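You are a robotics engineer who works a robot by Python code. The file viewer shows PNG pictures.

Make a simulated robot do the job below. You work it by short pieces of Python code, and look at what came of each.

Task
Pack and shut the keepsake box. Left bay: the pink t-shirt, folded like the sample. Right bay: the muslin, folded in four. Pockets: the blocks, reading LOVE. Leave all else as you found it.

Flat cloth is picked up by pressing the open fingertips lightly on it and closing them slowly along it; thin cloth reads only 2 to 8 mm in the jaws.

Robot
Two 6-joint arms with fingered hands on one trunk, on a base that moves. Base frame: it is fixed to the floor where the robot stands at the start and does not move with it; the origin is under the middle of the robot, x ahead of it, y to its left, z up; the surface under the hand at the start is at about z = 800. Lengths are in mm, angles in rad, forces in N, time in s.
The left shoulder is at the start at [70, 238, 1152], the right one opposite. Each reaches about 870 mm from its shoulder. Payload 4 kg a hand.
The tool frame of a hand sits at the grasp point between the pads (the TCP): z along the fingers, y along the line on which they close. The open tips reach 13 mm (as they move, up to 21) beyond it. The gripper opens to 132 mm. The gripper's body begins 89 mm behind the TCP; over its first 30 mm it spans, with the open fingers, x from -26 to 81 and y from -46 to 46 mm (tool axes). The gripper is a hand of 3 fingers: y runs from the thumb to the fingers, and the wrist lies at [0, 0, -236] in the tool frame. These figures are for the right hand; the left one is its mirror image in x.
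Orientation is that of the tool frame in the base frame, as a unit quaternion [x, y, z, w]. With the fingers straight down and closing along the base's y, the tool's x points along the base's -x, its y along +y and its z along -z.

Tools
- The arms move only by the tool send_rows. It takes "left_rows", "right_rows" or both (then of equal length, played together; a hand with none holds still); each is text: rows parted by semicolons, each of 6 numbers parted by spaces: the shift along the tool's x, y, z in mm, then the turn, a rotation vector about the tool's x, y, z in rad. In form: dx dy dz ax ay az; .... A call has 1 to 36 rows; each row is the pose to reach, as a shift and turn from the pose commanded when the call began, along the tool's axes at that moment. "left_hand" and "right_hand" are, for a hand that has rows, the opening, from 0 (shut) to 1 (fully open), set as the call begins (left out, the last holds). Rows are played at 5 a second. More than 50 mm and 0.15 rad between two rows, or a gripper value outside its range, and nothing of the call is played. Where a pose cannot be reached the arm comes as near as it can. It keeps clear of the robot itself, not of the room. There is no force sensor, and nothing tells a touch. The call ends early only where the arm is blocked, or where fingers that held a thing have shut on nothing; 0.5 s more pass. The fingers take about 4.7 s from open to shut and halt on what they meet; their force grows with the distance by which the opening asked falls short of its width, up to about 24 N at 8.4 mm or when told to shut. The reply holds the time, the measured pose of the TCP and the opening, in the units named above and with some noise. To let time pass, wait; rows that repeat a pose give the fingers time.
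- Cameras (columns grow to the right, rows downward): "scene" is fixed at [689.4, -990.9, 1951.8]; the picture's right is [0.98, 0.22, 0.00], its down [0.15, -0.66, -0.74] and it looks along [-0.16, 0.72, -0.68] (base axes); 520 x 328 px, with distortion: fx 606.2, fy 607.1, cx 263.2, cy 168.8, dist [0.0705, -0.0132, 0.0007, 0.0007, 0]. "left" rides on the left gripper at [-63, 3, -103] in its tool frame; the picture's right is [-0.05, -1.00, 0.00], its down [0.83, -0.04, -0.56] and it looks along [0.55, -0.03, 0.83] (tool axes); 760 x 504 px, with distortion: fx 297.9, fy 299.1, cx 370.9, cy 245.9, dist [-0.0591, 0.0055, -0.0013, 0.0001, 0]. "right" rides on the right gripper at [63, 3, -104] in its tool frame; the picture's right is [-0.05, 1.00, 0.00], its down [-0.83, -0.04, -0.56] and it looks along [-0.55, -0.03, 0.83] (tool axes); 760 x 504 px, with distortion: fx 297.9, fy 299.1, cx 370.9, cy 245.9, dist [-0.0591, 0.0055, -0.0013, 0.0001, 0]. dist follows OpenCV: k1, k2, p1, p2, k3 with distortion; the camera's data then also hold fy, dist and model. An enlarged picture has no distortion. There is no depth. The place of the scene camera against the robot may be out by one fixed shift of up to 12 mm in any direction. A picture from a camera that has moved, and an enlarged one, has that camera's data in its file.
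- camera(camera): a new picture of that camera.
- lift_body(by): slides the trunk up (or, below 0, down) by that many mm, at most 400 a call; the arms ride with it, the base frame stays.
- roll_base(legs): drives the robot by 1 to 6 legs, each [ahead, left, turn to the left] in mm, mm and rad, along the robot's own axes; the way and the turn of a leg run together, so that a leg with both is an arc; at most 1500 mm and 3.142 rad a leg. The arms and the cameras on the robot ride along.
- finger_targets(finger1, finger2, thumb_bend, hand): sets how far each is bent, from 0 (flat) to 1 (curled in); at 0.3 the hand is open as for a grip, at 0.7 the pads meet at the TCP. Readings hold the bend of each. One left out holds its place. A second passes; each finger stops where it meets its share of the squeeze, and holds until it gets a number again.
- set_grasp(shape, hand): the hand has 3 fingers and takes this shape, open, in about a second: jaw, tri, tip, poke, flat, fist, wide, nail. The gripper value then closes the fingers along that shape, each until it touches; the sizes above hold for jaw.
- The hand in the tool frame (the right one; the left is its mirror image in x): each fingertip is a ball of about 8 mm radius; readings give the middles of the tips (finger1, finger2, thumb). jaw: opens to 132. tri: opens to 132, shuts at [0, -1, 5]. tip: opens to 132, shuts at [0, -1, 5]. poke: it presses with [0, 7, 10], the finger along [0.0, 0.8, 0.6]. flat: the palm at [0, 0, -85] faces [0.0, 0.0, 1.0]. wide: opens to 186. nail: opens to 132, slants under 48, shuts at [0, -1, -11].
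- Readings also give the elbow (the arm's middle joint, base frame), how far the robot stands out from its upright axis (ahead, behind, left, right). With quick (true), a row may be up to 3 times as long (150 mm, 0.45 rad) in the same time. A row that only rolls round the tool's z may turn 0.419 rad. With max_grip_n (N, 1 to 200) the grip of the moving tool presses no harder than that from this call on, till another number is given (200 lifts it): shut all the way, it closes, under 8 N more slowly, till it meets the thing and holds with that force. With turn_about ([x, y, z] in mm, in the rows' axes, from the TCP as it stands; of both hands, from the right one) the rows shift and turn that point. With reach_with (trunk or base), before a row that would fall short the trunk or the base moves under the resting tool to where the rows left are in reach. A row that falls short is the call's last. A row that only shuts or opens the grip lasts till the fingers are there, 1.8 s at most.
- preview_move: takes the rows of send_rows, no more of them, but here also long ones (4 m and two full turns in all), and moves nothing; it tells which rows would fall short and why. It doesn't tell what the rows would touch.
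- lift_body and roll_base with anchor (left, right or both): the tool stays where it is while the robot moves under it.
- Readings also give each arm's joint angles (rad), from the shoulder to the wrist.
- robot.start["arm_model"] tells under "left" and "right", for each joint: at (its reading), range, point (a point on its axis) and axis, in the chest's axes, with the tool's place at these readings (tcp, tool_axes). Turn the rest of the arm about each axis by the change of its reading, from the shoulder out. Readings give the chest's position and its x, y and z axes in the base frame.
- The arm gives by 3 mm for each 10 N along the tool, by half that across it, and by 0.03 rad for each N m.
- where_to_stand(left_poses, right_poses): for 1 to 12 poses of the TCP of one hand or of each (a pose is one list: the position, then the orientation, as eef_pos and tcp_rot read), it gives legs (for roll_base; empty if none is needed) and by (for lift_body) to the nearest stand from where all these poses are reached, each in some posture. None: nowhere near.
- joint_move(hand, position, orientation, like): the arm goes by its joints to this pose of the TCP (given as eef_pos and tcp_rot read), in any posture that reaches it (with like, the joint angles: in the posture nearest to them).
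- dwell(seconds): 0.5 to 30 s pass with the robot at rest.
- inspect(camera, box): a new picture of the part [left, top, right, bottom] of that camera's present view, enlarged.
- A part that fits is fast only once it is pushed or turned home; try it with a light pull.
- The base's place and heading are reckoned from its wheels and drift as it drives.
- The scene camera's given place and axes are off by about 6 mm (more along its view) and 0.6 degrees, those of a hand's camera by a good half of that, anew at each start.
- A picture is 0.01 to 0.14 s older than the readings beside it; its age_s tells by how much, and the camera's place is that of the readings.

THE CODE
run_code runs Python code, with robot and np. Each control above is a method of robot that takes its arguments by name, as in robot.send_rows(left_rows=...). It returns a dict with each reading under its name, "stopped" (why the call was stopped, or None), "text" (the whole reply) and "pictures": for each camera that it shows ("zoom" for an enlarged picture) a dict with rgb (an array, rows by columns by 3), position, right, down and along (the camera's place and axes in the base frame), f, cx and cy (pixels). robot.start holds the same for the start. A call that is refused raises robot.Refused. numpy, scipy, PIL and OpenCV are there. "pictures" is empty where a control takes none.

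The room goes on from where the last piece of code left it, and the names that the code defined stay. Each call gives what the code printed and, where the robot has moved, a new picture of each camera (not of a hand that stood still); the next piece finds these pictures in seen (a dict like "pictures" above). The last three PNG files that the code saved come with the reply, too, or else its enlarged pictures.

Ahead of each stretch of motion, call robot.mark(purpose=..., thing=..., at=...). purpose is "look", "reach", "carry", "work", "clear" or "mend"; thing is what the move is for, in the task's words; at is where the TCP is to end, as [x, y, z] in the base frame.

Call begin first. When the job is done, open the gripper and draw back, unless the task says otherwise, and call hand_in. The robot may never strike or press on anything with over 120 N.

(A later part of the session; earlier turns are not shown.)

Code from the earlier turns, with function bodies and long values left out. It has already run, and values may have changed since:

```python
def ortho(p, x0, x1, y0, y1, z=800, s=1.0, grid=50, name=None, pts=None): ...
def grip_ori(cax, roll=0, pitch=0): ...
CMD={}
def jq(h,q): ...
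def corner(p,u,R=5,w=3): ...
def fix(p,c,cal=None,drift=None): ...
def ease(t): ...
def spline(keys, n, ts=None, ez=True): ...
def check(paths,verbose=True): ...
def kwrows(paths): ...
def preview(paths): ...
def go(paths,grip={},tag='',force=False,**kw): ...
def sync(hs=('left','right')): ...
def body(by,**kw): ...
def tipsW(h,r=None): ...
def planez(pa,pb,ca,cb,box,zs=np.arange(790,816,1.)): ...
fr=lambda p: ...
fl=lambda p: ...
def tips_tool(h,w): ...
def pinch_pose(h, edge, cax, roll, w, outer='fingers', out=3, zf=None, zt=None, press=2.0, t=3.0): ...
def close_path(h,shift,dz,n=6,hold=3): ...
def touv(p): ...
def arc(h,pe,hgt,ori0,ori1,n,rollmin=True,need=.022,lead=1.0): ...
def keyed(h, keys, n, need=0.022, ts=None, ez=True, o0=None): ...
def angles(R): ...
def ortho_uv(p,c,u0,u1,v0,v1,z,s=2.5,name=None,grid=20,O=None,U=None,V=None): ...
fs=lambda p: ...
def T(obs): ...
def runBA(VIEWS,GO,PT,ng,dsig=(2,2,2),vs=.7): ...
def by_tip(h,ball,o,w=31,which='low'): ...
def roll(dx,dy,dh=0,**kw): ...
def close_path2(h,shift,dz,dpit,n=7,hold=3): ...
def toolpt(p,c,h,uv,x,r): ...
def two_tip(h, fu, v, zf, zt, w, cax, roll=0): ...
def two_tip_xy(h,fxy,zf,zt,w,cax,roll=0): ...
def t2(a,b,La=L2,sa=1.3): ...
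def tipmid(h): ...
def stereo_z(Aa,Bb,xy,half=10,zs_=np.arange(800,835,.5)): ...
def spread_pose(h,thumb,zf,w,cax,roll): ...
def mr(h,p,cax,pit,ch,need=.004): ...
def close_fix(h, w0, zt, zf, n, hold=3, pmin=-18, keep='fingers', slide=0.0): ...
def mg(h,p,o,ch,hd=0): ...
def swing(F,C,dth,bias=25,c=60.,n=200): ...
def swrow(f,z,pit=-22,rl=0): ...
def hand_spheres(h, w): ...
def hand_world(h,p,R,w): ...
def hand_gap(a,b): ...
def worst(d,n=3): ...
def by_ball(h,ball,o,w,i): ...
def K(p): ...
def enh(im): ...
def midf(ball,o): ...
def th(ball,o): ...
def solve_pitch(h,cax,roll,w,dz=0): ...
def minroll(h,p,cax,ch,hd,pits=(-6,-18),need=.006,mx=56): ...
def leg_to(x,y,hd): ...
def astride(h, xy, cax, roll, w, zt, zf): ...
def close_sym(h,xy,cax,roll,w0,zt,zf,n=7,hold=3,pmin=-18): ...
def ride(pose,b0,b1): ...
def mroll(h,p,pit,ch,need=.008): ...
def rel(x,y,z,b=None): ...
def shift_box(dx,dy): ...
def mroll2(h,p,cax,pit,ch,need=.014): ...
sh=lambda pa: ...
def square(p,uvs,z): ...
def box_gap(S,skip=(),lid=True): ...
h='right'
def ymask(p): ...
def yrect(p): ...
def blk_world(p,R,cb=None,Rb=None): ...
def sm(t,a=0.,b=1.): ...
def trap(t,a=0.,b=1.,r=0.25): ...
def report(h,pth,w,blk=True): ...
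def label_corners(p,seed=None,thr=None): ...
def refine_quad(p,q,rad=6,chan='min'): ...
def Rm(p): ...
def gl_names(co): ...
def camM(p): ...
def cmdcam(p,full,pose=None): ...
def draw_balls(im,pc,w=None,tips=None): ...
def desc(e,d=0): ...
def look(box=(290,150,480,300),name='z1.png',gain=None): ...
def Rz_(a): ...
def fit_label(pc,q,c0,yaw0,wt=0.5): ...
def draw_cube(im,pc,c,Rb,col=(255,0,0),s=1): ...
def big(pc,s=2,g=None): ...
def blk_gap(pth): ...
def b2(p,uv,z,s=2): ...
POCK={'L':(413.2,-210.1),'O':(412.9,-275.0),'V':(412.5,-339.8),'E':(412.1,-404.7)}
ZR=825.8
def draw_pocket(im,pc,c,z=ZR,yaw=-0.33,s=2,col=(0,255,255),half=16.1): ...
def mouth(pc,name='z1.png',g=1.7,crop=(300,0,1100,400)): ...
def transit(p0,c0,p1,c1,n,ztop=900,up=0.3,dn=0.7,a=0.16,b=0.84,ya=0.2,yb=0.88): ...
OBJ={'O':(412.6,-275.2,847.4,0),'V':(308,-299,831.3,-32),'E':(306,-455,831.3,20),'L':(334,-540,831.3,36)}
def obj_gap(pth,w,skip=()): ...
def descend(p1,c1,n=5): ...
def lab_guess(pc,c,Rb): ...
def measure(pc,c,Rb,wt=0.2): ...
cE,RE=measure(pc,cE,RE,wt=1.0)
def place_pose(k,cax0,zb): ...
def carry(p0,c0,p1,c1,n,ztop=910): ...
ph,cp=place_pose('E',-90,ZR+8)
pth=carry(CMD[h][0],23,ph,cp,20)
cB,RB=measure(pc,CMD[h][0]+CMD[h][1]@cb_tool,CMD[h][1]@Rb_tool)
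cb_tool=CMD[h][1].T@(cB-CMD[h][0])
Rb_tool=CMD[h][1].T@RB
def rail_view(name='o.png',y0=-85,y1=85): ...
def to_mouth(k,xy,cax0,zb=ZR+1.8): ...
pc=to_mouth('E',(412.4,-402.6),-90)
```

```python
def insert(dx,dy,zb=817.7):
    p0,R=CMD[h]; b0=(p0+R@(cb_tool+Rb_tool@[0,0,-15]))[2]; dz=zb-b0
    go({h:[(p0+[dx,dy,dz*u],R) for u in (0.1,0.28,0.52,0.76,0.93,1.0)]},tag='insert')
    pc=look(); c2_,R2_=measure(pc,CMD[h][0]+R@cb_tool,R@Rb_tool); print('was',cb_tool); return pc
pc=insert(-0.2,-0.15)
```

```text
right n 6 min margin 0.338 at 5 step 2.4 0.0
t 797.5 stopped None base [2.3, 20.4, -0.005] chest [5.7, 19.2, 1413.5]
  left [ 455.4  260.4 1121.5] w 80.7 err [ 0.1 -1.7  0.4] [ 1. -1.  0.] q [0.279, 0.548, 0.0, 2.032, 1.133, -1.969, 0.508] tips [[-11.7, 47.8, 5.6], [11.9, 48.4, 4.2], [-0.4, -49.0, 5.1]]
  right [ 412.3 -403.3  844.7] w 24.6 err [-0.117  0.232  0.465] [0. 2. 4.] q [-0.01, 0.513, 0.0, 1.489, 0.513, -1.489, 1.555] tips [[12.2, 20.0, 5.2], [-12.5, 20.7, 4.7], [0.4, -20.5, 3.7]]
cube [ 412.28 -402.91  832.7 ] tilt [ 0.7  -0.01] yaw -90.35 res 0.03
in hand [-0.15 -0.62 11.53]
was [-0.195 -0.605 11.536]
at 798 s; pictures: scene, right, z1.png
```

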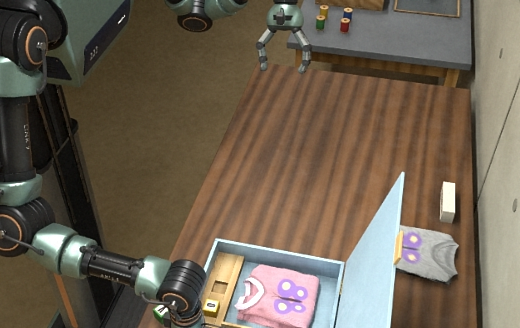

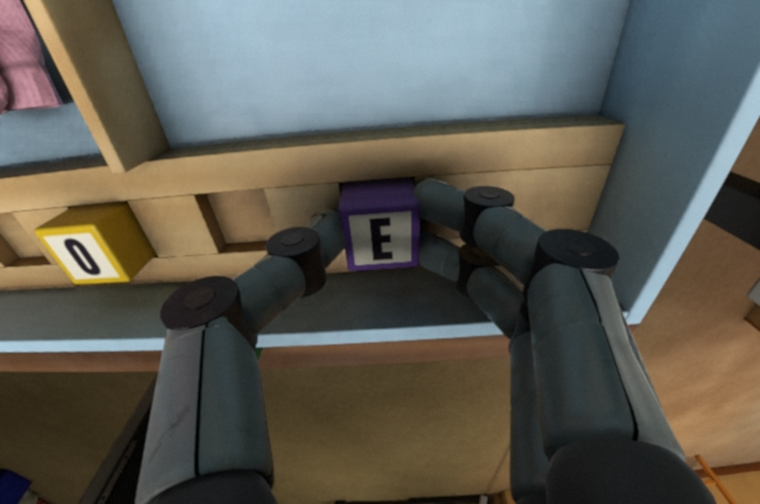

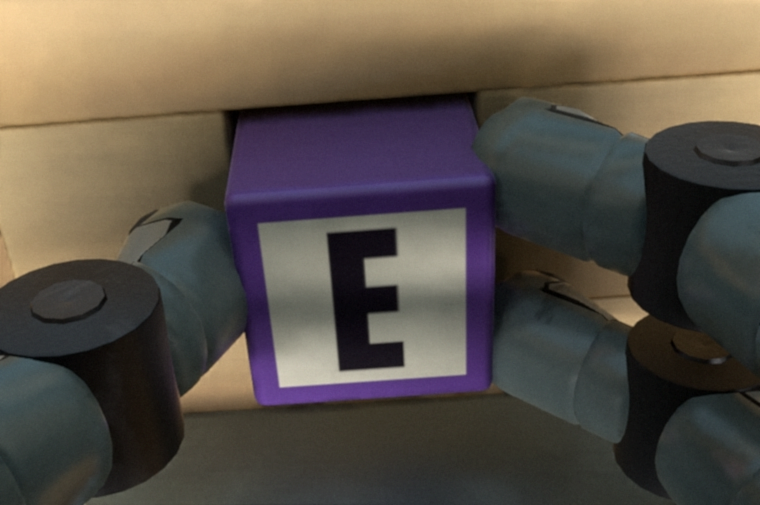

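```python
robot.mark(purpose="clear", thing="E block", at=[412,-403,844])
go({h:[CMD[h]]},{h:44},tag='release')
pc=look(); c_,R_=measure(pc,CMD[h][0]+CMD[h][1]@cb_tool,CMD[h][1]@Rb_tool,wt=1)
OBJ['E']=(412.3,-402.8,847.4,0); OBJ['L']=(333.5,-534,831.3,36); shift_box(-2,0)
ph=np.array([333.5,-534,858.])
pth=transit(CMD[h][0],angles(CMD[h][1])[0],ph,-54,14,ztop=898); report(h,pth,44,blk=False); og=obj_gap(pth,44); print(og)
```

```text
right n 1 min margin 0.338 at 0 step 0.0 0.0
t 798.7 stopped None base [2.3, 20.4, -0.005] chest [5.5, 19.2, 1413.5]
  left [ 455.3  260.4 1121.5] w 80.7 err [ 0.  -1.7  0.4] [ 1. -1.  0.] q [0.281, 0.548, 0.0, 2.032, 1.133, -1.969, 0.508] tips [[-11.7, 47.8, 5.6], [11.9, 48.4, 4.2], [-0.4, -49.0, 5.1]]
  right [ 412.1 -403.2  844.8] w 42.5 err [-0.317  0.332  0.565] [0. 2. 4.] q [-0.012, 0.513, 0.0, 1.491, 0.513, -1.489, 1.555] tips [[11.3, 30.0, 6.6], [-12.4, 29.7, 5.5], [0.2, -30.7, 3.9]]
cube [ 412.52 -402.59  832.51] tilt [0.13 0.22] yaw -90.35 res 0.11
in hand [ 0.07 -0.94 11.72]
margin [0.35 0.36 0.38 0.39 0.39 0.39 0.38 0.38 0.37 0.37 0.36 0.34 0.33 0.32]
gap [ 8. 10. 16. 22. 21. 20. 20. 20. 26. 35. 37. 34. 34. 34.]
table [37. 54. 73. 83. 83. 83. 83. 83. 83. 83. 75. 62. 49. 43.]
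max step 23.7 0.086
[ 7. 14. 30. 38. 38. 41. 52. 55. 53. 54. 47. 35. 23. 18.]
at 799 s; pictures: scene, right, z1.png
```

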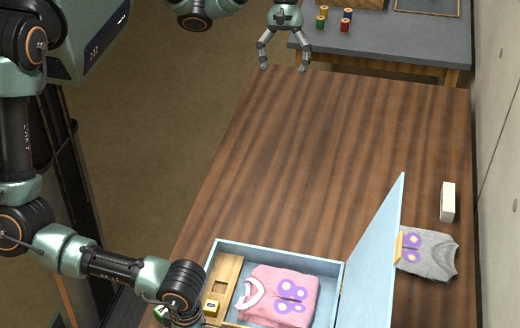

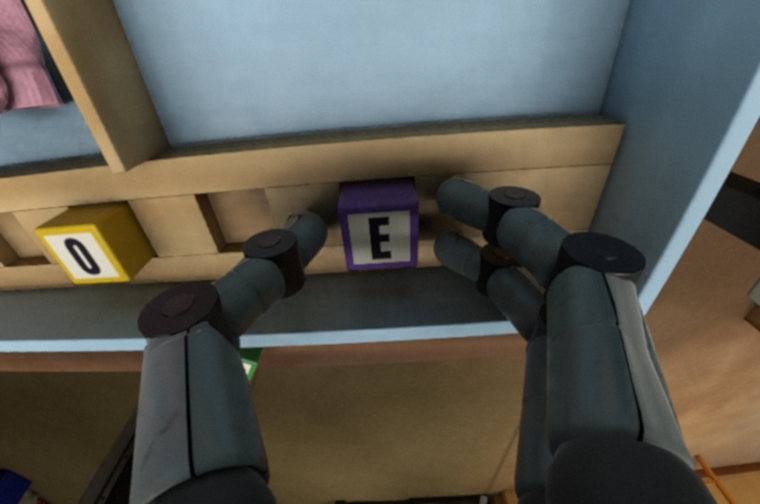

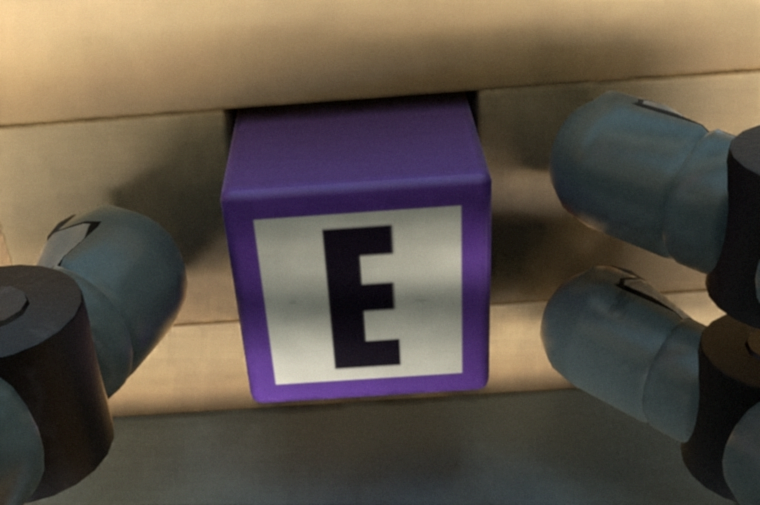

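```python
robot.mark(purpose="reach", thing="L block", at=[333,-534,829])
go({h:pth},tag='to L')
pc=look((290,110,480,260))
```

```text
right n 14 min margin 0.324 at 13 step 23.7 0.086
t 802.0 stopped None base [2.3, 20.4, -0.005] chest [5.2, 18.6, 1413.5]
  left [ 455.3  259.8 1121.7] w 80.7 err [ 0.  -2.3  0.6] [ 3. -0.  0.] q [0.281, 0.548, 0.0, 2.032, 1.131, -1.97, 0.506] tips [[-11.7, 47.8, 5.6], [11.9, 48.4, 4.2], [-0.4, -49.0, 5.1]]
  right [ 333.3 -533.7  857.4] w 42.9 err [-0.2  0.3 -0.6] [4. 6. 4.] q [-0.279, 0.932, 0.0, 1.435, 0.972, -1.215, 0.82] tips [[11.3, 30.0, 6.6], [-12.4, 29.7, 5.5], [0.2, -30.7, 3.9]]
at 802 s; pictures: scene, right, z1.png
```

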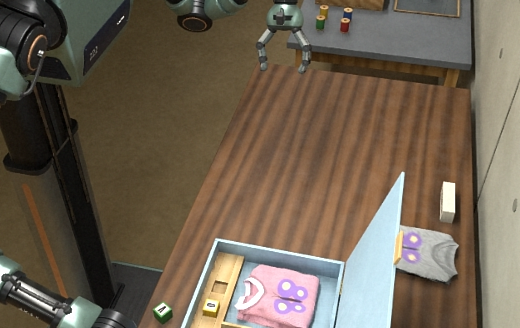

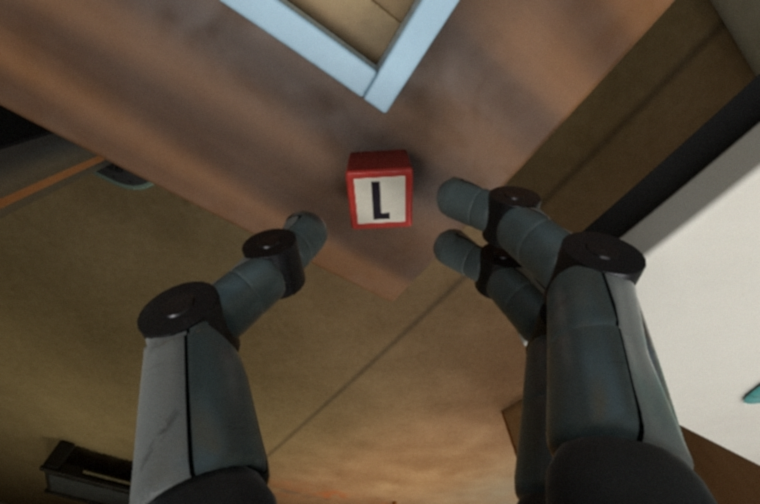

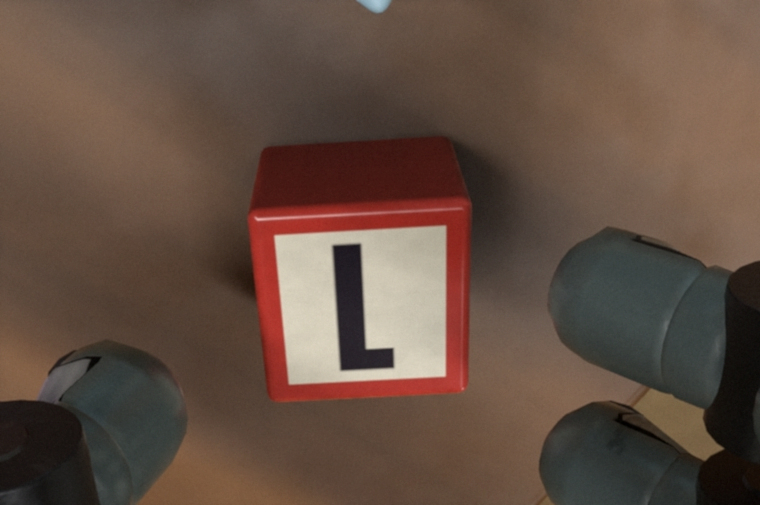

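```python
q=refine_quad(pc,[(274,235),(446,225),(445,376),(289,385)])
sq=square(pc,[tuple(u) for u in q],831.5); print(sq)
cL,RL_=fit_label(pc,q,np.array([333.5,-534,816.]),-54,wt=1.0)
yw=np.degrees(np.arctan2(RL_[1,0],RL_[0,0])); xy_=(cL[:2]+sq[0])/2
pg=np.array([*(xy_+0.3*np.array([np.cos(np.radians(yw)),np.sin(np.radians(yw))])),828.6]); print(pg,yw)
assert np.linalg.norm(pg[:2]-CMD[h][0][:2])<8 and abs(yw+54)<6
pth=descend(pg,yw); report(h,pth,43,blk=False)
go({h:pth},tag='around L')
pc=look(); cL,RL_=measure(pc,cL,RL_,wt=1.0)
```

```text
(array([ 335.315, -532.747]), np.float64(36.3), array([23.4, 23.5, 23.4, 23.4]))
cube [ 335.57 -532.58  817.21] tilt [-0.15  0.1 ] yaw -53.71 res 0.12
[ 335.618 -532.903  828.6  ] -53.71420681486593
margin [0.32 0.31 0.3  0.3  0.29]
gap [33. 32. 32. 32. 32.]
table [40. 33. 24. 17. 14.]
max step 8.7 0.002
right n 5 min margin 0.293 at 4 step 8.7 0.002
t 803.3 stopped None base [2.3, 20.4, -0.005] chest [5.2, 18.7, 1413.5]
  left [ 455.3  260.  1121.6] w 80.7 err [ 0.  -2.1  0.5] [ 3. -0.  0.] q [0.281, 0.548, 0.0, 2.032, 1.131, -1.97, 0.506] tips [[-11.7, 47.8, 5.6], [11.9, 48.4, 4.2], [-0.4, -49.0, 5.1]]
  right [ 335.3 -532.   828.1] w 42.9 err [-0.318  0.903 -0.5  ] [ 4.  6. -1.] q [-0.209, 0.833, 0.0, 1.33, 0.89, -1.208, 0.747] tips [[11.3, 30.0, 6.6], [-12.4, 29.7, 5.5], [0.2, -30.7, 3.9]]
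cube [ 335.76 -533.25  817.63] tilt [-0.26  0.09] yaw -53.4 res 0.13
in hand [-0.09  0.36 10.97]
at 803 s; pictures: scene, right, z1.png
```

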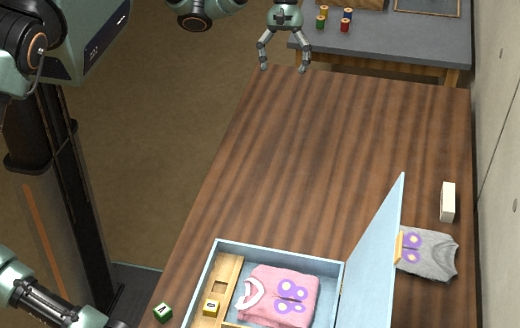

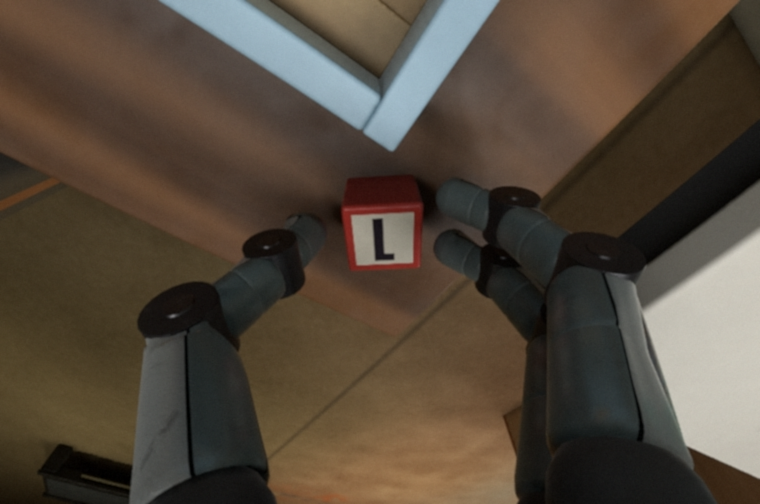

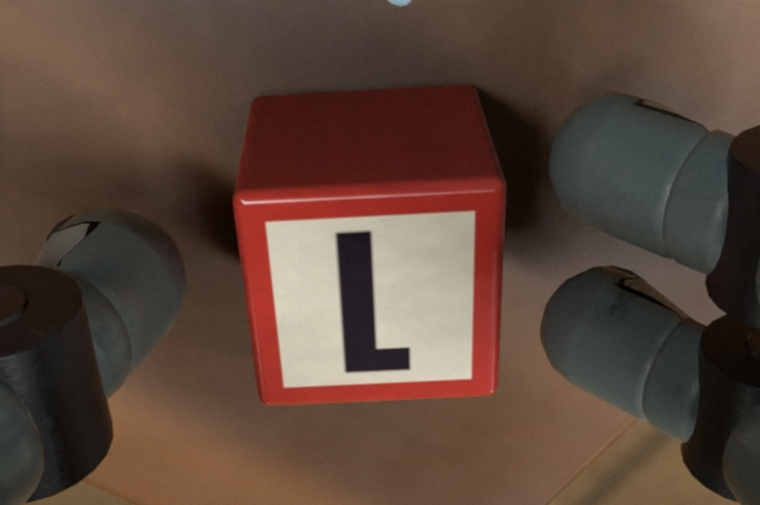

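```python
go({h:[CMD[h]]*2},{h:0},tag='shut',max_grip_n=15)
pc=look(); cB,RB=measure(pc,cL,RL_)
cb_tool=CMD[h][1].T@(cB-CMD[h][0]); Rb_tool=CMD[h][1].T@RB
POCK['L']=(413.5,-208.2)
ph,cp=place_pose('L',-90,ZR+8); print(ph,cp)
def carry(p0,c0,p1,c1,n,ztop=910,a=0.17,b=0.82,up=0.3,dn=0.72,xa=None):
    out=[]
    for i in range(1,n+1):
        t=i/n; s=sm(t,a,b); sx=s if xa is None else sm(t,a,xa)
        z=p0[2]+(ztop-p0[2])*sm(t,0,up)+(p1[2]-ztop)*sm(t,dn,1.0)
        out.append((np.array([p0[0]+(p1[0]-p0[0])*sx,p0[1]+(p1[1]-p0[1])*s,z]),grip_ori(c0+(c1-c0)*trap(t,0.04,0.86,0.15),0,0)))
    return out
pth=carry(CMD[h][0],yw,ph,cp,24,xa=0.6); report(h,pth,26); print(blk_gap(pth),obj_gap(pth,26,skip='L'))
```

```text
right n 2 min margin 0.293 at 0 step 0.0 0.0
t 804.7 stopped None base [2.3, 20.4, -0.005] chest [5.2, 18.6, 1413.5]
  left [ 455.3  259.9 1121.6] w 80.7 err [ 0.  -2.2  0.5] [ 3. -0.  0.] q [0.281, 0.548, 0.0, 2.032, 1.131, -1.97, 0.506] tips [[-11.7, 47.8, 5.6], [11.9, 48.4, 4.2], [-0.4, -49.0, 5.1]]
  right [ 335.4 -532.2  828.3] w 25.0 err [-0.218  0.703 -0.3  ] [ 4.  6. -1.] q [-0.209, 0.833, 0.0, 1.332, 0.89, -1.208, 0.749] tips [[11.6, 20.1, 6.0], [-11.9, 21.6, 4.2], [-0.7, -21.9, 3.8]]
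cube [ 334.72 -532.43  817.89] tilt [-0.16  0.51] yaw -51.47 res 0.05
in hand [-0.44 -0.91 10.71]
[ 414.032 -209.178  859.508] -92.57829731428733
margin [0.3  0.31 0.32 0.34 0.36 0.37 0.38 0.39 0.4  0.41 0.39 0.32 0.27 0.23 0.2  0.18 0.18 0.16 0.12 0.12 0.12 0.12 0.12 0.12]
gap [27. 27. 28. 29. 32. 33. 32. 32. 32. 32. 33. 35. 38. 39. 38. 38. 38. 36. 30. 22. 15. 12. 11. 11.]
table [18. 29. 44. 61. 77. 89. 95. 95. 95. 95. 95. 95. 95. 95. 95. 95. 95. 94. 87. 77. 66. 56. 48. 45.]
blk [ 6. 17. 32. 49. 65. 77. 83. 83. 83. 83. 83. 83. 83. 83. 83. 83. 83. 81. 75. 65. 54. 43. 35. 32.]
max step 32.3 0.041
[17. 17. 17. 17. 16. 17. 20. 20. 20. 20. 20. 20. 22. 24. 25. 25. 25. 25. 21. 18. 17. 17. 11.  8.] [102. 110. 112. 115. 115. 108.  95.  77.  61.  54.  49.  49.  55.  50.  50.  49.  49.  51.  48.  41.  32.  26.  22.  20.]
at 805 s; pictures: scene, right, z1.png
```

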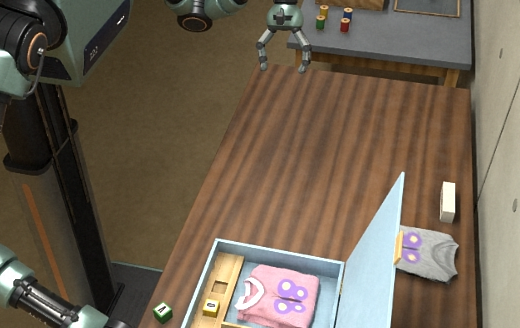

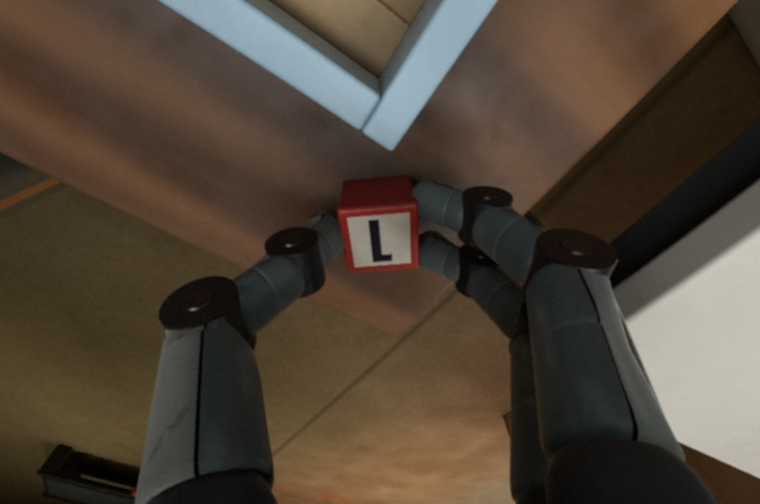

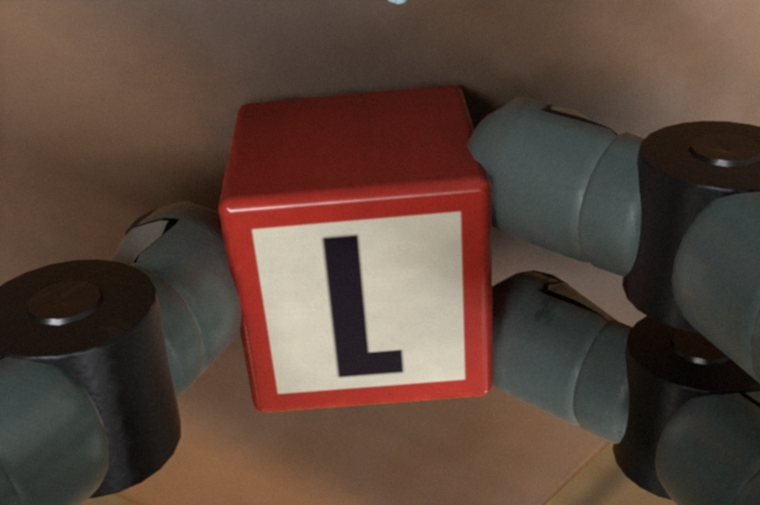

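```python
robot.mark(purpose="carry", thing="L block", at=[414,-209,843])
go({h:pth},tag='carry L')
pc=look(); cB,RB=measure(pc,CMD[h][0]+CMD[h][1]@cb_tool,CMD[h][1]@Rb_tool)
cb_tool=CMD[h][1].T@(cB-CMD[h][0]); Rb_tool=CMD[h][1].T@RB
bt=mouth(pc,g=1.3)
pw=rail_view()
```

```text
right n 24 min margin 0.118 at 19 step 32.3 0.041
t 809.8 stopped None base [2.3, 20.4, -0.005] chest [5.6, 20.1, 1413.5]
  left [ 455.3  261.2 1121.4] w 80.7 err [ 0.  -0.9  0.3] [ 1. -1.  0.] q [0.281, 0.548, 0.0, 2.032, 1.133, -1.969, 0.508] tips [[-11.7, 47.8, 5.6], [11.9, 48.4, 4.2], [-0.4, -49.0, 5.1]]
  right [ 414.2 -207.7  859.8] w 25.0 err [0.168 1.478 0.292] [ 2. -2. -1.] q [-0.023, -0.033, 0.0, 1.702, -0.031, -1.676, 1.611] tips [[11.6, 20.1, 6.0], [-11.9, 21.6, 4.2], [-0.7, -21.9, 3.8]]
cube [ 413.63 -208.28  848.8 ] tilt [0.35 0.45] yaw -90.32 res 0.02
in hand [-0.45 -0.88 10.71]
bottom [ 413.509 -208.183  833.8  ]
at 810 s; pictures: scene, right, z1.png, tmp.png, o.png
```

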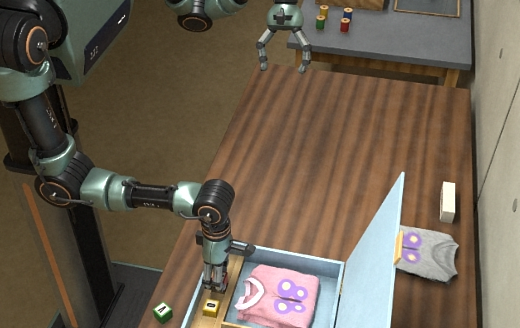

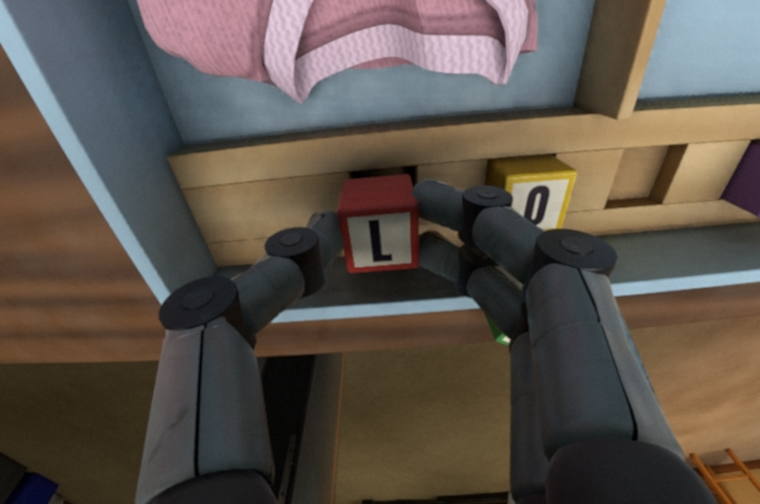

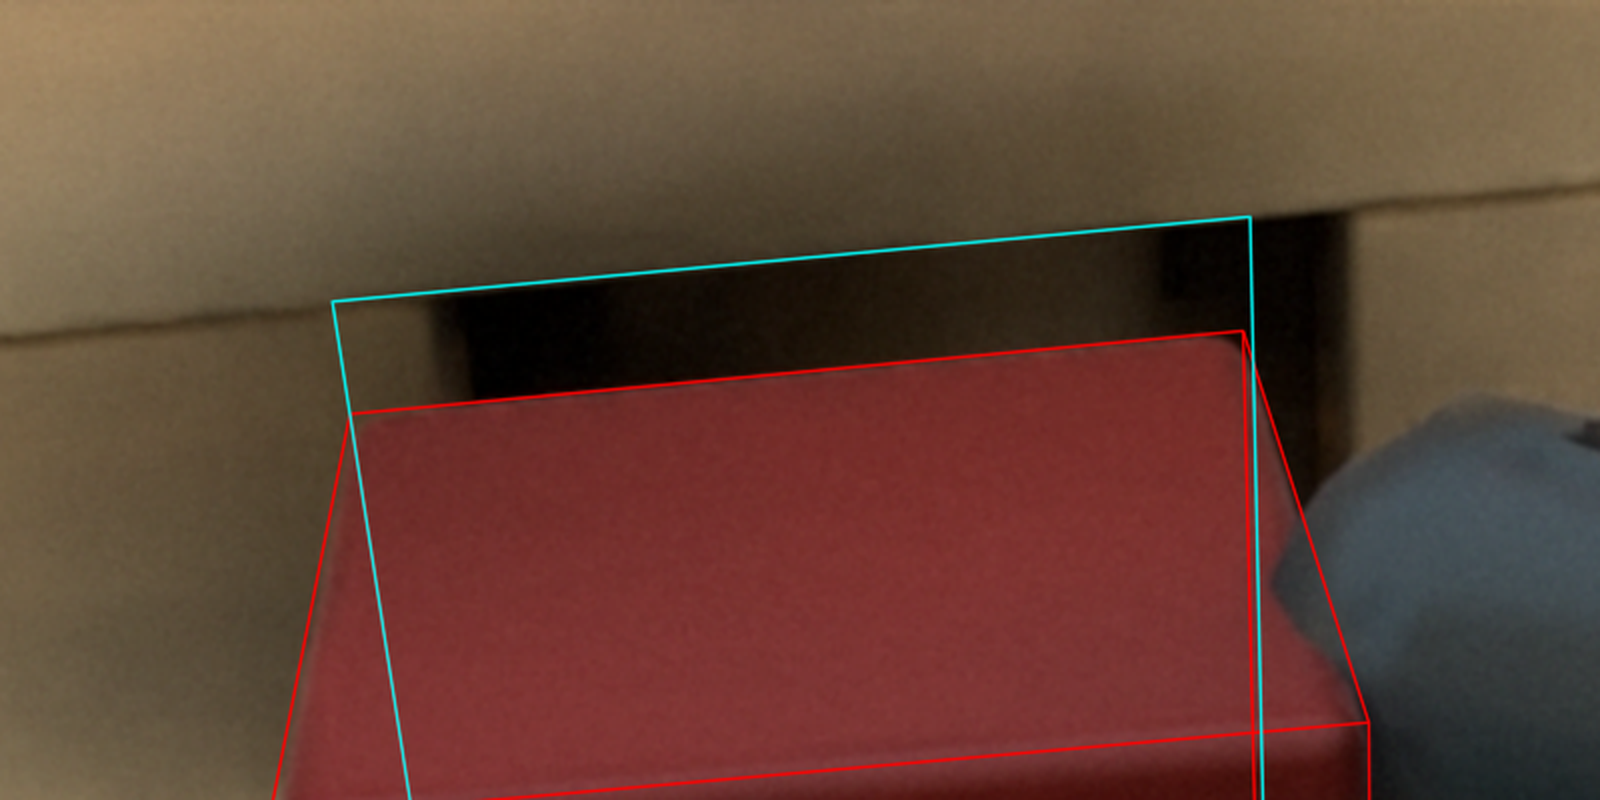

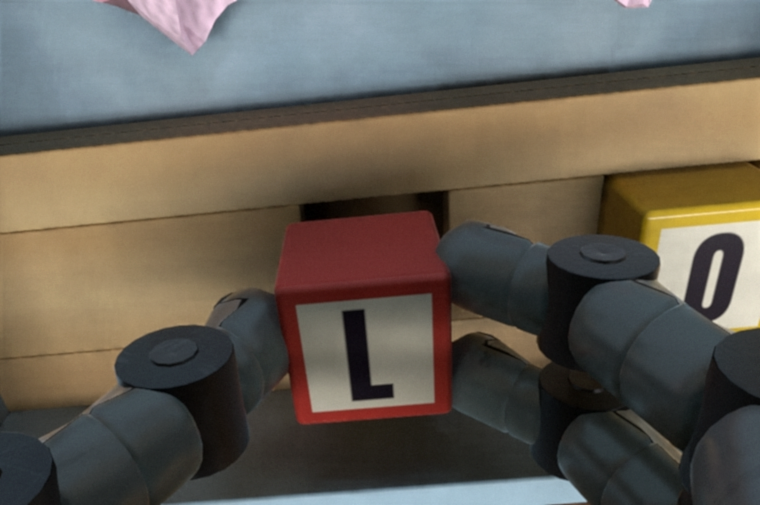

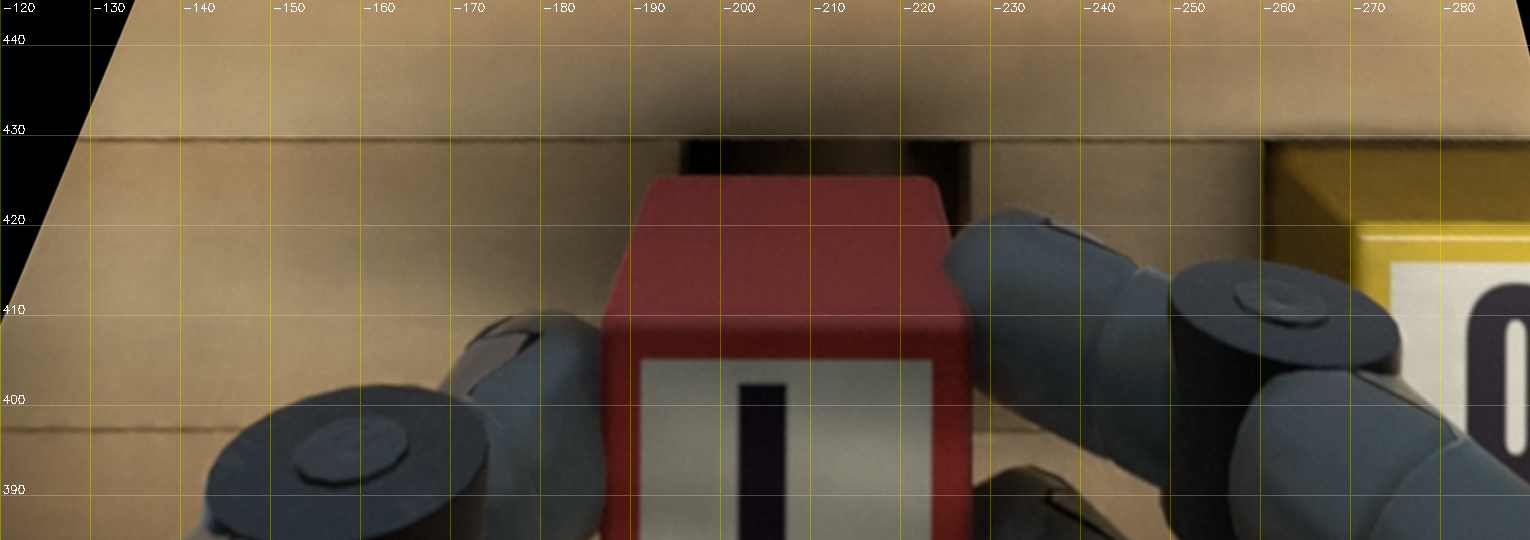

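```python
pc=to_mouth('L',(413.3,-210.9),-90)
```

```text
right n 4 min margin 0.132 at 0 step 2.4 0.0
t 811.0 stopped None base [2.3, 20.4, -0.005] chest [5.6, 20.1, 1413.5]
  left [ 455.4  261.1 1121.4] w 80.7 err [ 0.1 -1.   0.3] [ 1. -1.  0.] q [0.281, 0.548, 0.0, 2.032, 1.133, -1.969, 0.508] tips [[-11.7, 47.8, 5.6], [11.9, 48.4, 4.2], [-0.4, -49.0, 5.1]]
  right [ 414.1 -210.7  853.8] w 25.0 err [0.276 1.195 0.493] [ 2. -2. -1.] q [-0.024, -0.023, 0.0, 1.686, -0.021, -1.656, 1.613] tips [[11.6, 20.1, 6.0], [-11.9, 21.6, 4.2], [-0.7, -21.9, 3.8]]
bottom [ 413.3 -210.9  827.6]
at 811 s; pictures: scene, right, z1.png
```

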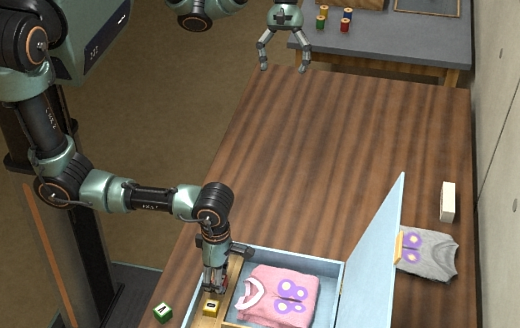

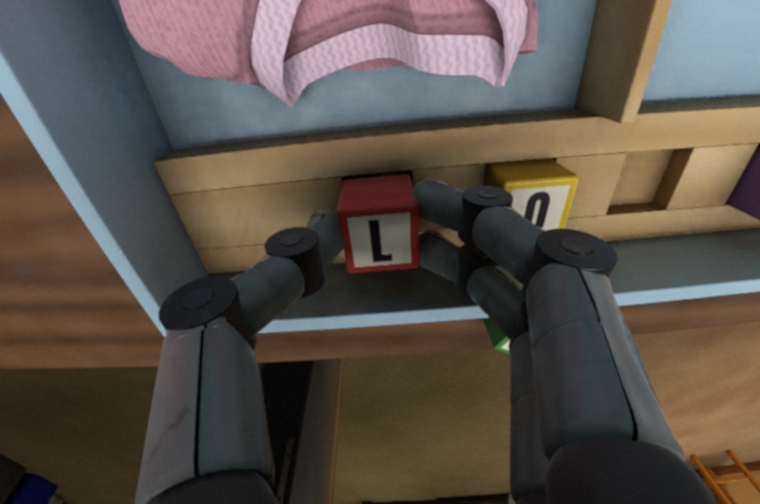

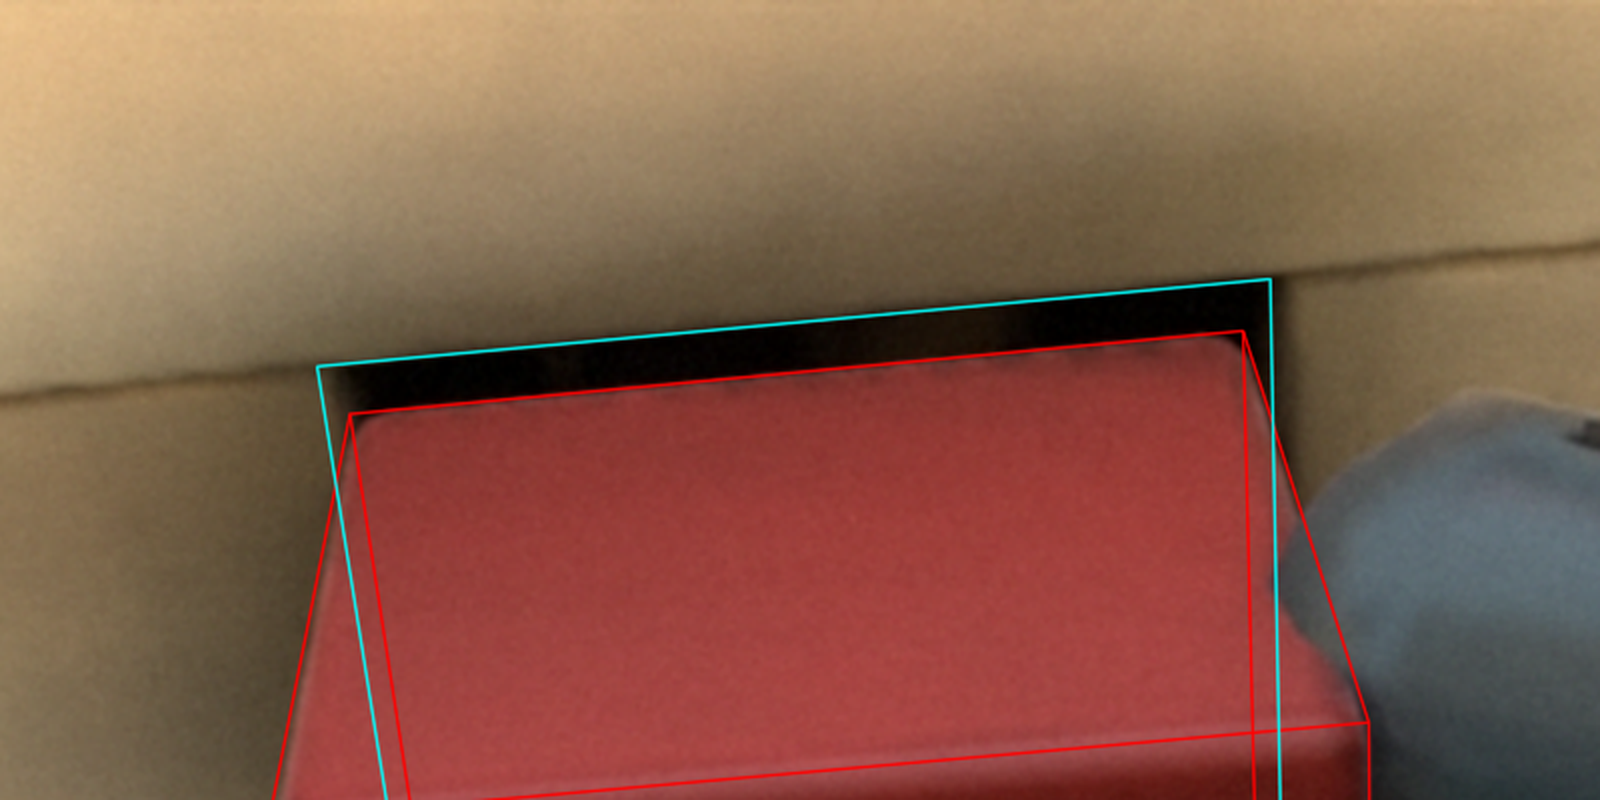

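```python
pc=insert(0,-0.2)
print([ (w_,obj_gap([CMD[h]],w_,skip='L')) for w_ in (26,36,38,42,44)])
```

```text
right n 6 min margin 0.137 at 0 step 2.4 0.0
t 812.7 stopped None base [2.3, 20.4, -0.005] chest [5.5, 20.2, 1413.5]
  left [ 455.3  261.2 1121.4] w 80.7 err [ 0.  -0.9  0.3] [ 1. -1.  0.] q [0.281, 0.548, 0.0, 2.032, 1.133, -1.969, 0.508] tips [[-11.7, 47.8, 5.6], [11.9, 48.4, 4.2], [-0.4, -49.0, 5.1]]
  right [ 414.1 -211.   843.7] w 25.0 err [0.276 1.095 0.293] [ 2. -2. -1.] q [-0.024, -0.021, 0.0, 1.653, -0.019, -1.625, 1.613] tips [[11.6, 20.1, 6.0], [-11.9, 21.6, 4.2], [-0.7, -21.9, 3.8]]
cube [ 413.42 -211.2   832.7 ] tilt [0.38 0.43] yaw -90.34 res 0.02
in hand [-0.44 -0.88 10.71]
was [-0.447 -0.883 10.708]
[(26, array([8.])), (36, array([5.])), (38, array([4.])), (42, array([4.])), (44, array([3.]))]
at 813 s; pictures: scene, right, z1.png
```

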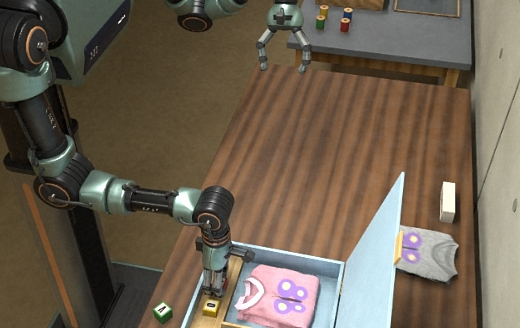

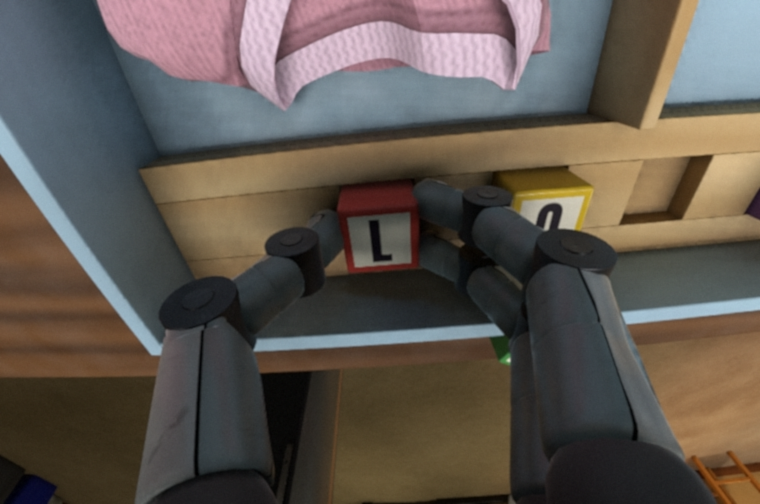

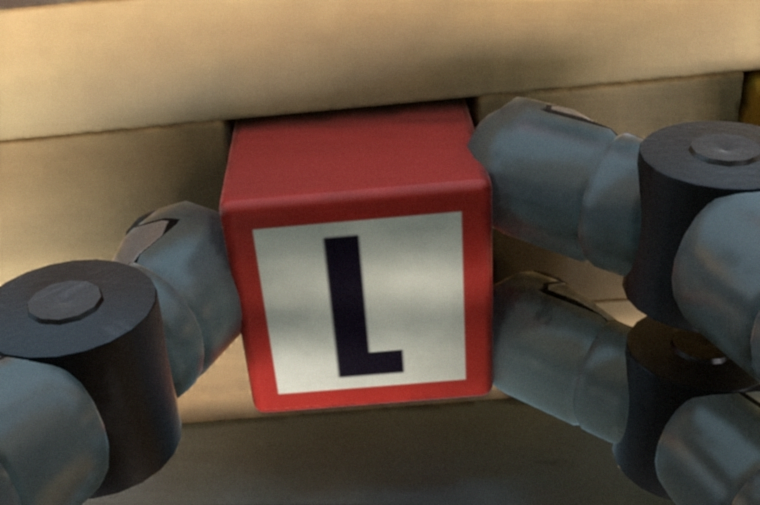

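```python
robot.mark(purpose="clear", thing="L block", at=[414,-211,843])
go({h:[CMD[h]]},{h:39},tag='release')
pc=look(); c_,R_=measure(pc,CMD[h][0]+CMD[h][1]@cb_tool,CMD[h][1]@Rb_tool,wt=1)
OBJ['L']=(413.4,-210.5,847.4,0); OBJ['V']=(307.5,-297,831.3,-32)
ph=np.array([307.5,-297,858.])
pth=transit(CMD[h][0],angles(CMD[h][1])[0],ph,-32,15,ztop=898,ya=0.22); report(h,pth,42,blk=False); og=obj_gap(pth,42); print(og)
```

```text
right n 1 min margin 0.138 at 0 step 0.0 0.0
t 814.4 stopped None base [2.3, 20.4, -0.005] chest [5.5, 20.2, 1413.5]
  left [ 455.3  261.2 1121.4] w 80.7 err [ 0.  -0.9  0.3] [ 1. -1.  0.] q [0.281, 0.548, 0.0, 2.032, 1.133, -1.969, 0.508] tips [[-11.7, 47.8, 5.6], [11.9, 48.4, 4.2], [-0.4, -49.0, 5.1]]
  right [ 414.  -211.3  843.1] w 38.6 err [ 0.176  0.795 -0.307] [ 2. -2. -1.] q [-0.024, -0.019, 0.0, 1.651, -0.017, -1.623, 1.613] tips [[12.0, 27.4, 4.7], [-11.3, 26.6, 5.6], [-0.2, -28.7, 4.0]]
cube [ 413.52 -210.67  832.92] tilt [0.08 0.38] yaw -90.48 res 0.15
in hand [-0.36 -1.41 10.49]
margin [0.14 0.14 0.14 0.15 0.18 0.21 0.22 0.24 0.26 0.29 0.32 0.36 0.39 0.42 0.43]
gap [ 8. 11. 15. 21. 21. 20. 21. 20. 22. 26. 31. 30. 25. 17. 15.]
table [36. 52. 69. 81. 83. 83. 83. 83. 83. 83. 82. 73. 60. 48. 43.]
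max step 19.9 0.134
[ 5. 12. 26. 37. 38. 37. 38. 42. 48. 56. 54. 45. 33. 22. 18.]
at 814 s; pictures: scene, right, z1.png
```

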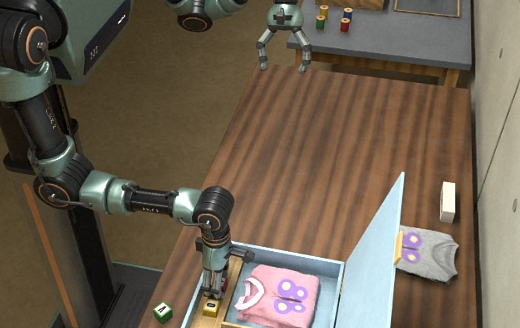

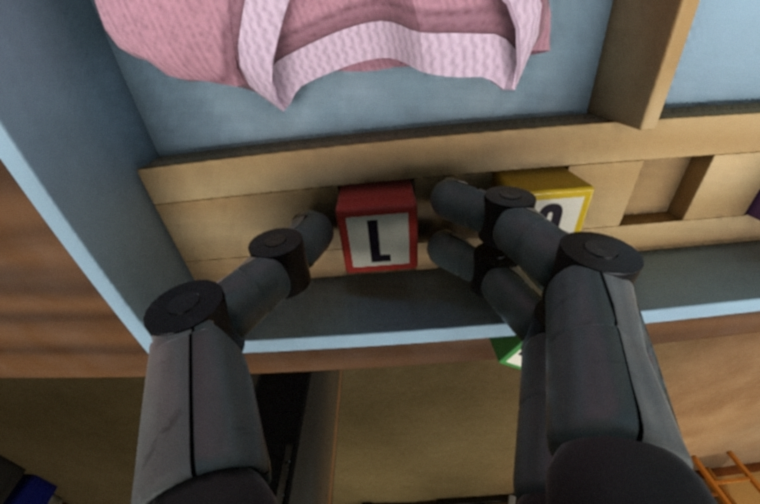

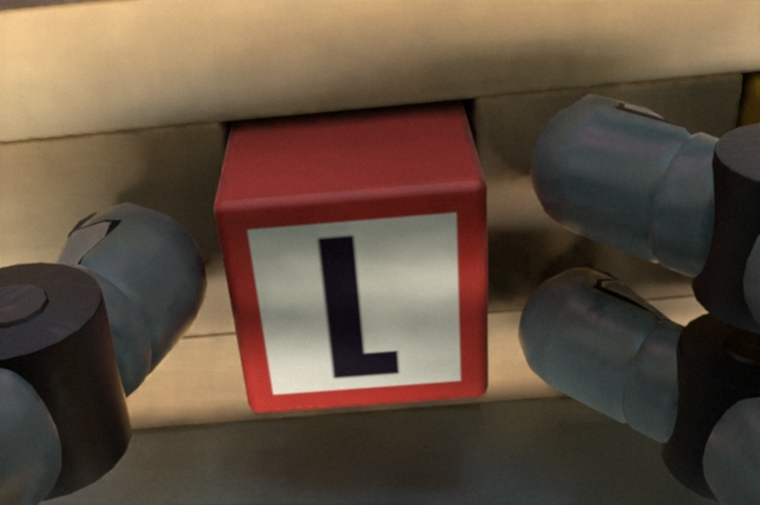

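```python
robot.mark(purpose="reach", thing="V block", at=[307,-297,829])
go({h:pth},{h:43},tag='to V')
pc=look((290,110,480,260))
```

```text
right n 15 min margin 0.136 at 1 step 19.9 0.134
t 817.8 stopped None base [2.3, 20.4, -0.005] chest [4.9, 19.6, 1413.5]
  left [ 455.3  260.7 1121.6] w 80.7 err [ 0.  -1.4  0.5] [ 1. -1.  0.] q [0.281, 0.546, 0.0, 2.03, 1.131, -1.97, 0.506] tips [[-11.7, 47.8, 5.6], [11.9, 48.4, 4.2], [-0.4, -49.0, 5.1]]
  right [ 307.5 -296.9  857.7] w 42.1 err [ 0.   0.1 -0.3] [ 0.  0. -0.] q [-0.368, 0.353, 0.0, 1.963, 0.326, -1.573, 0.689] tips [[12.4, 29.2, 4.2], [-12.4, 29.0, 4.6], [0.1, -30.1, 3.4]]
at 818 s; pictures: scene, right, z1.png
```

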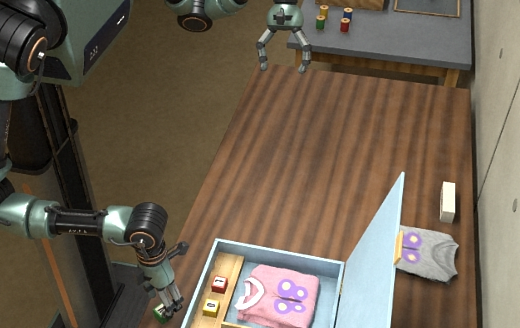

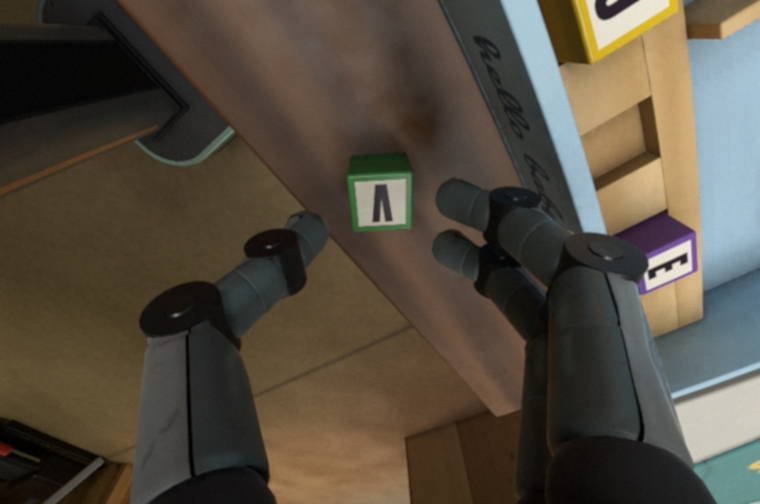

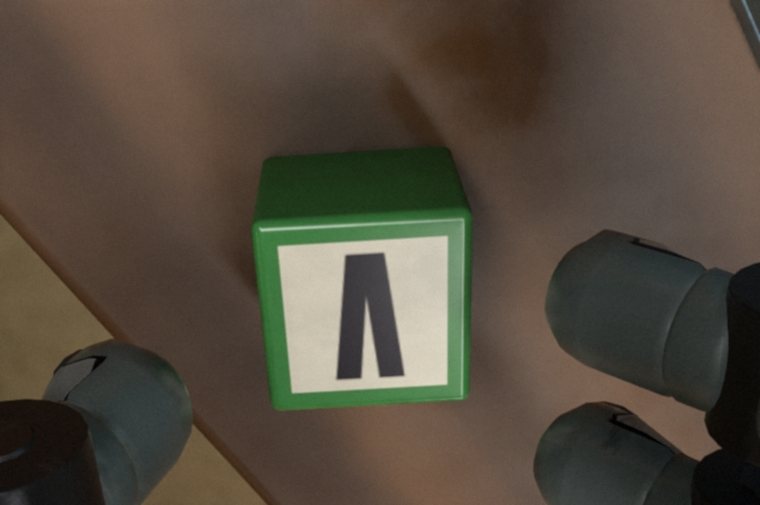

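```python
q=refine_quad(pc,[(277,246),(448,236),(447,385),(292,393)])
sq=square(pc,[tuple(u) for u in q],831.4); print(sq)
cV,RV_=fit_label(pc,q,np.array([307.5,-297,816.]),-32,wt=1.0)
yw=np.degrees(np.arctan2(RV_[1,0],RV_[0,0])); xy_=(cV[:2]+sq[0])/2
pg=np.array([*(xy_+0.6*np.array([np.cos(np.radians(yw)),np.sin(np.radians(yw))])),830.0]); print(pg,yw)
assert np.linalg.norm(pg[:2]-CMD[h][0][:2])<8 and abs(yw+32)<6
pth=descend(pg,yw); report(h,pth,42,blk=False)
go({h:pth},tag='around V')
pc=look(); cV,RV_=measure(pc,cV,RV_,wt=1.0)
```

```text
(array([ 308.135, -296.616]), np.float64(-31.6), array([23.3, 23.3, 23.3, 23.4]))
cube [ 308.13 -296.57  816.58] tilt [-0.12  0.2 ] yaw -31.6 res 0.16
[ 308.645 -296.907  830.   ] -31.597712805446612
margin [0.44 0.46 0.46 0.46 0.45]
gap [13. 11.  9.  8.  7.]
table [40. 33. 25. 18. 15.]
max step 8.3 0.003
right n 5 min margin 0.44 at 0 step 8.3 0.003
t 819.0 stopped None base [2.3, 20.4, -0.005] chest [4.9, 19.7, 1413.5]
  left [ 455.3  260.8 1121.5] w 80.7 err [ 0.  -1.3  0.4] [ 1. -1.  0.] q [0.281, 0.546, 0.0, 2.03, 1.131, -1.97, 0.506] tips [[-11.7, 47.8, 5.6], [11.9, 48.4, 4.2], [-0.4, -49.0, 5.1]]
  right [ 308.7 -297.   829.7] w 42.1 err [ 0.055 -0.093 -0.3  ] [-1.  2.  2.] q [-0.353, 0.311, 0.0, 1.868, 0.291, -1.503, 0.639] tips [[12.4, 29.2, 4.2], [-12.4, 29.0, 4.6], [0.1, -30.1, 3.4]]
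cube [ 308.19 -296.42  816.85] tilt [-0.16  0.18] yaw -31.7 res 0.12
in hand [ 0.18 -0.64 13.15]
at 819 s; pictures: scene, right, z1.png
```

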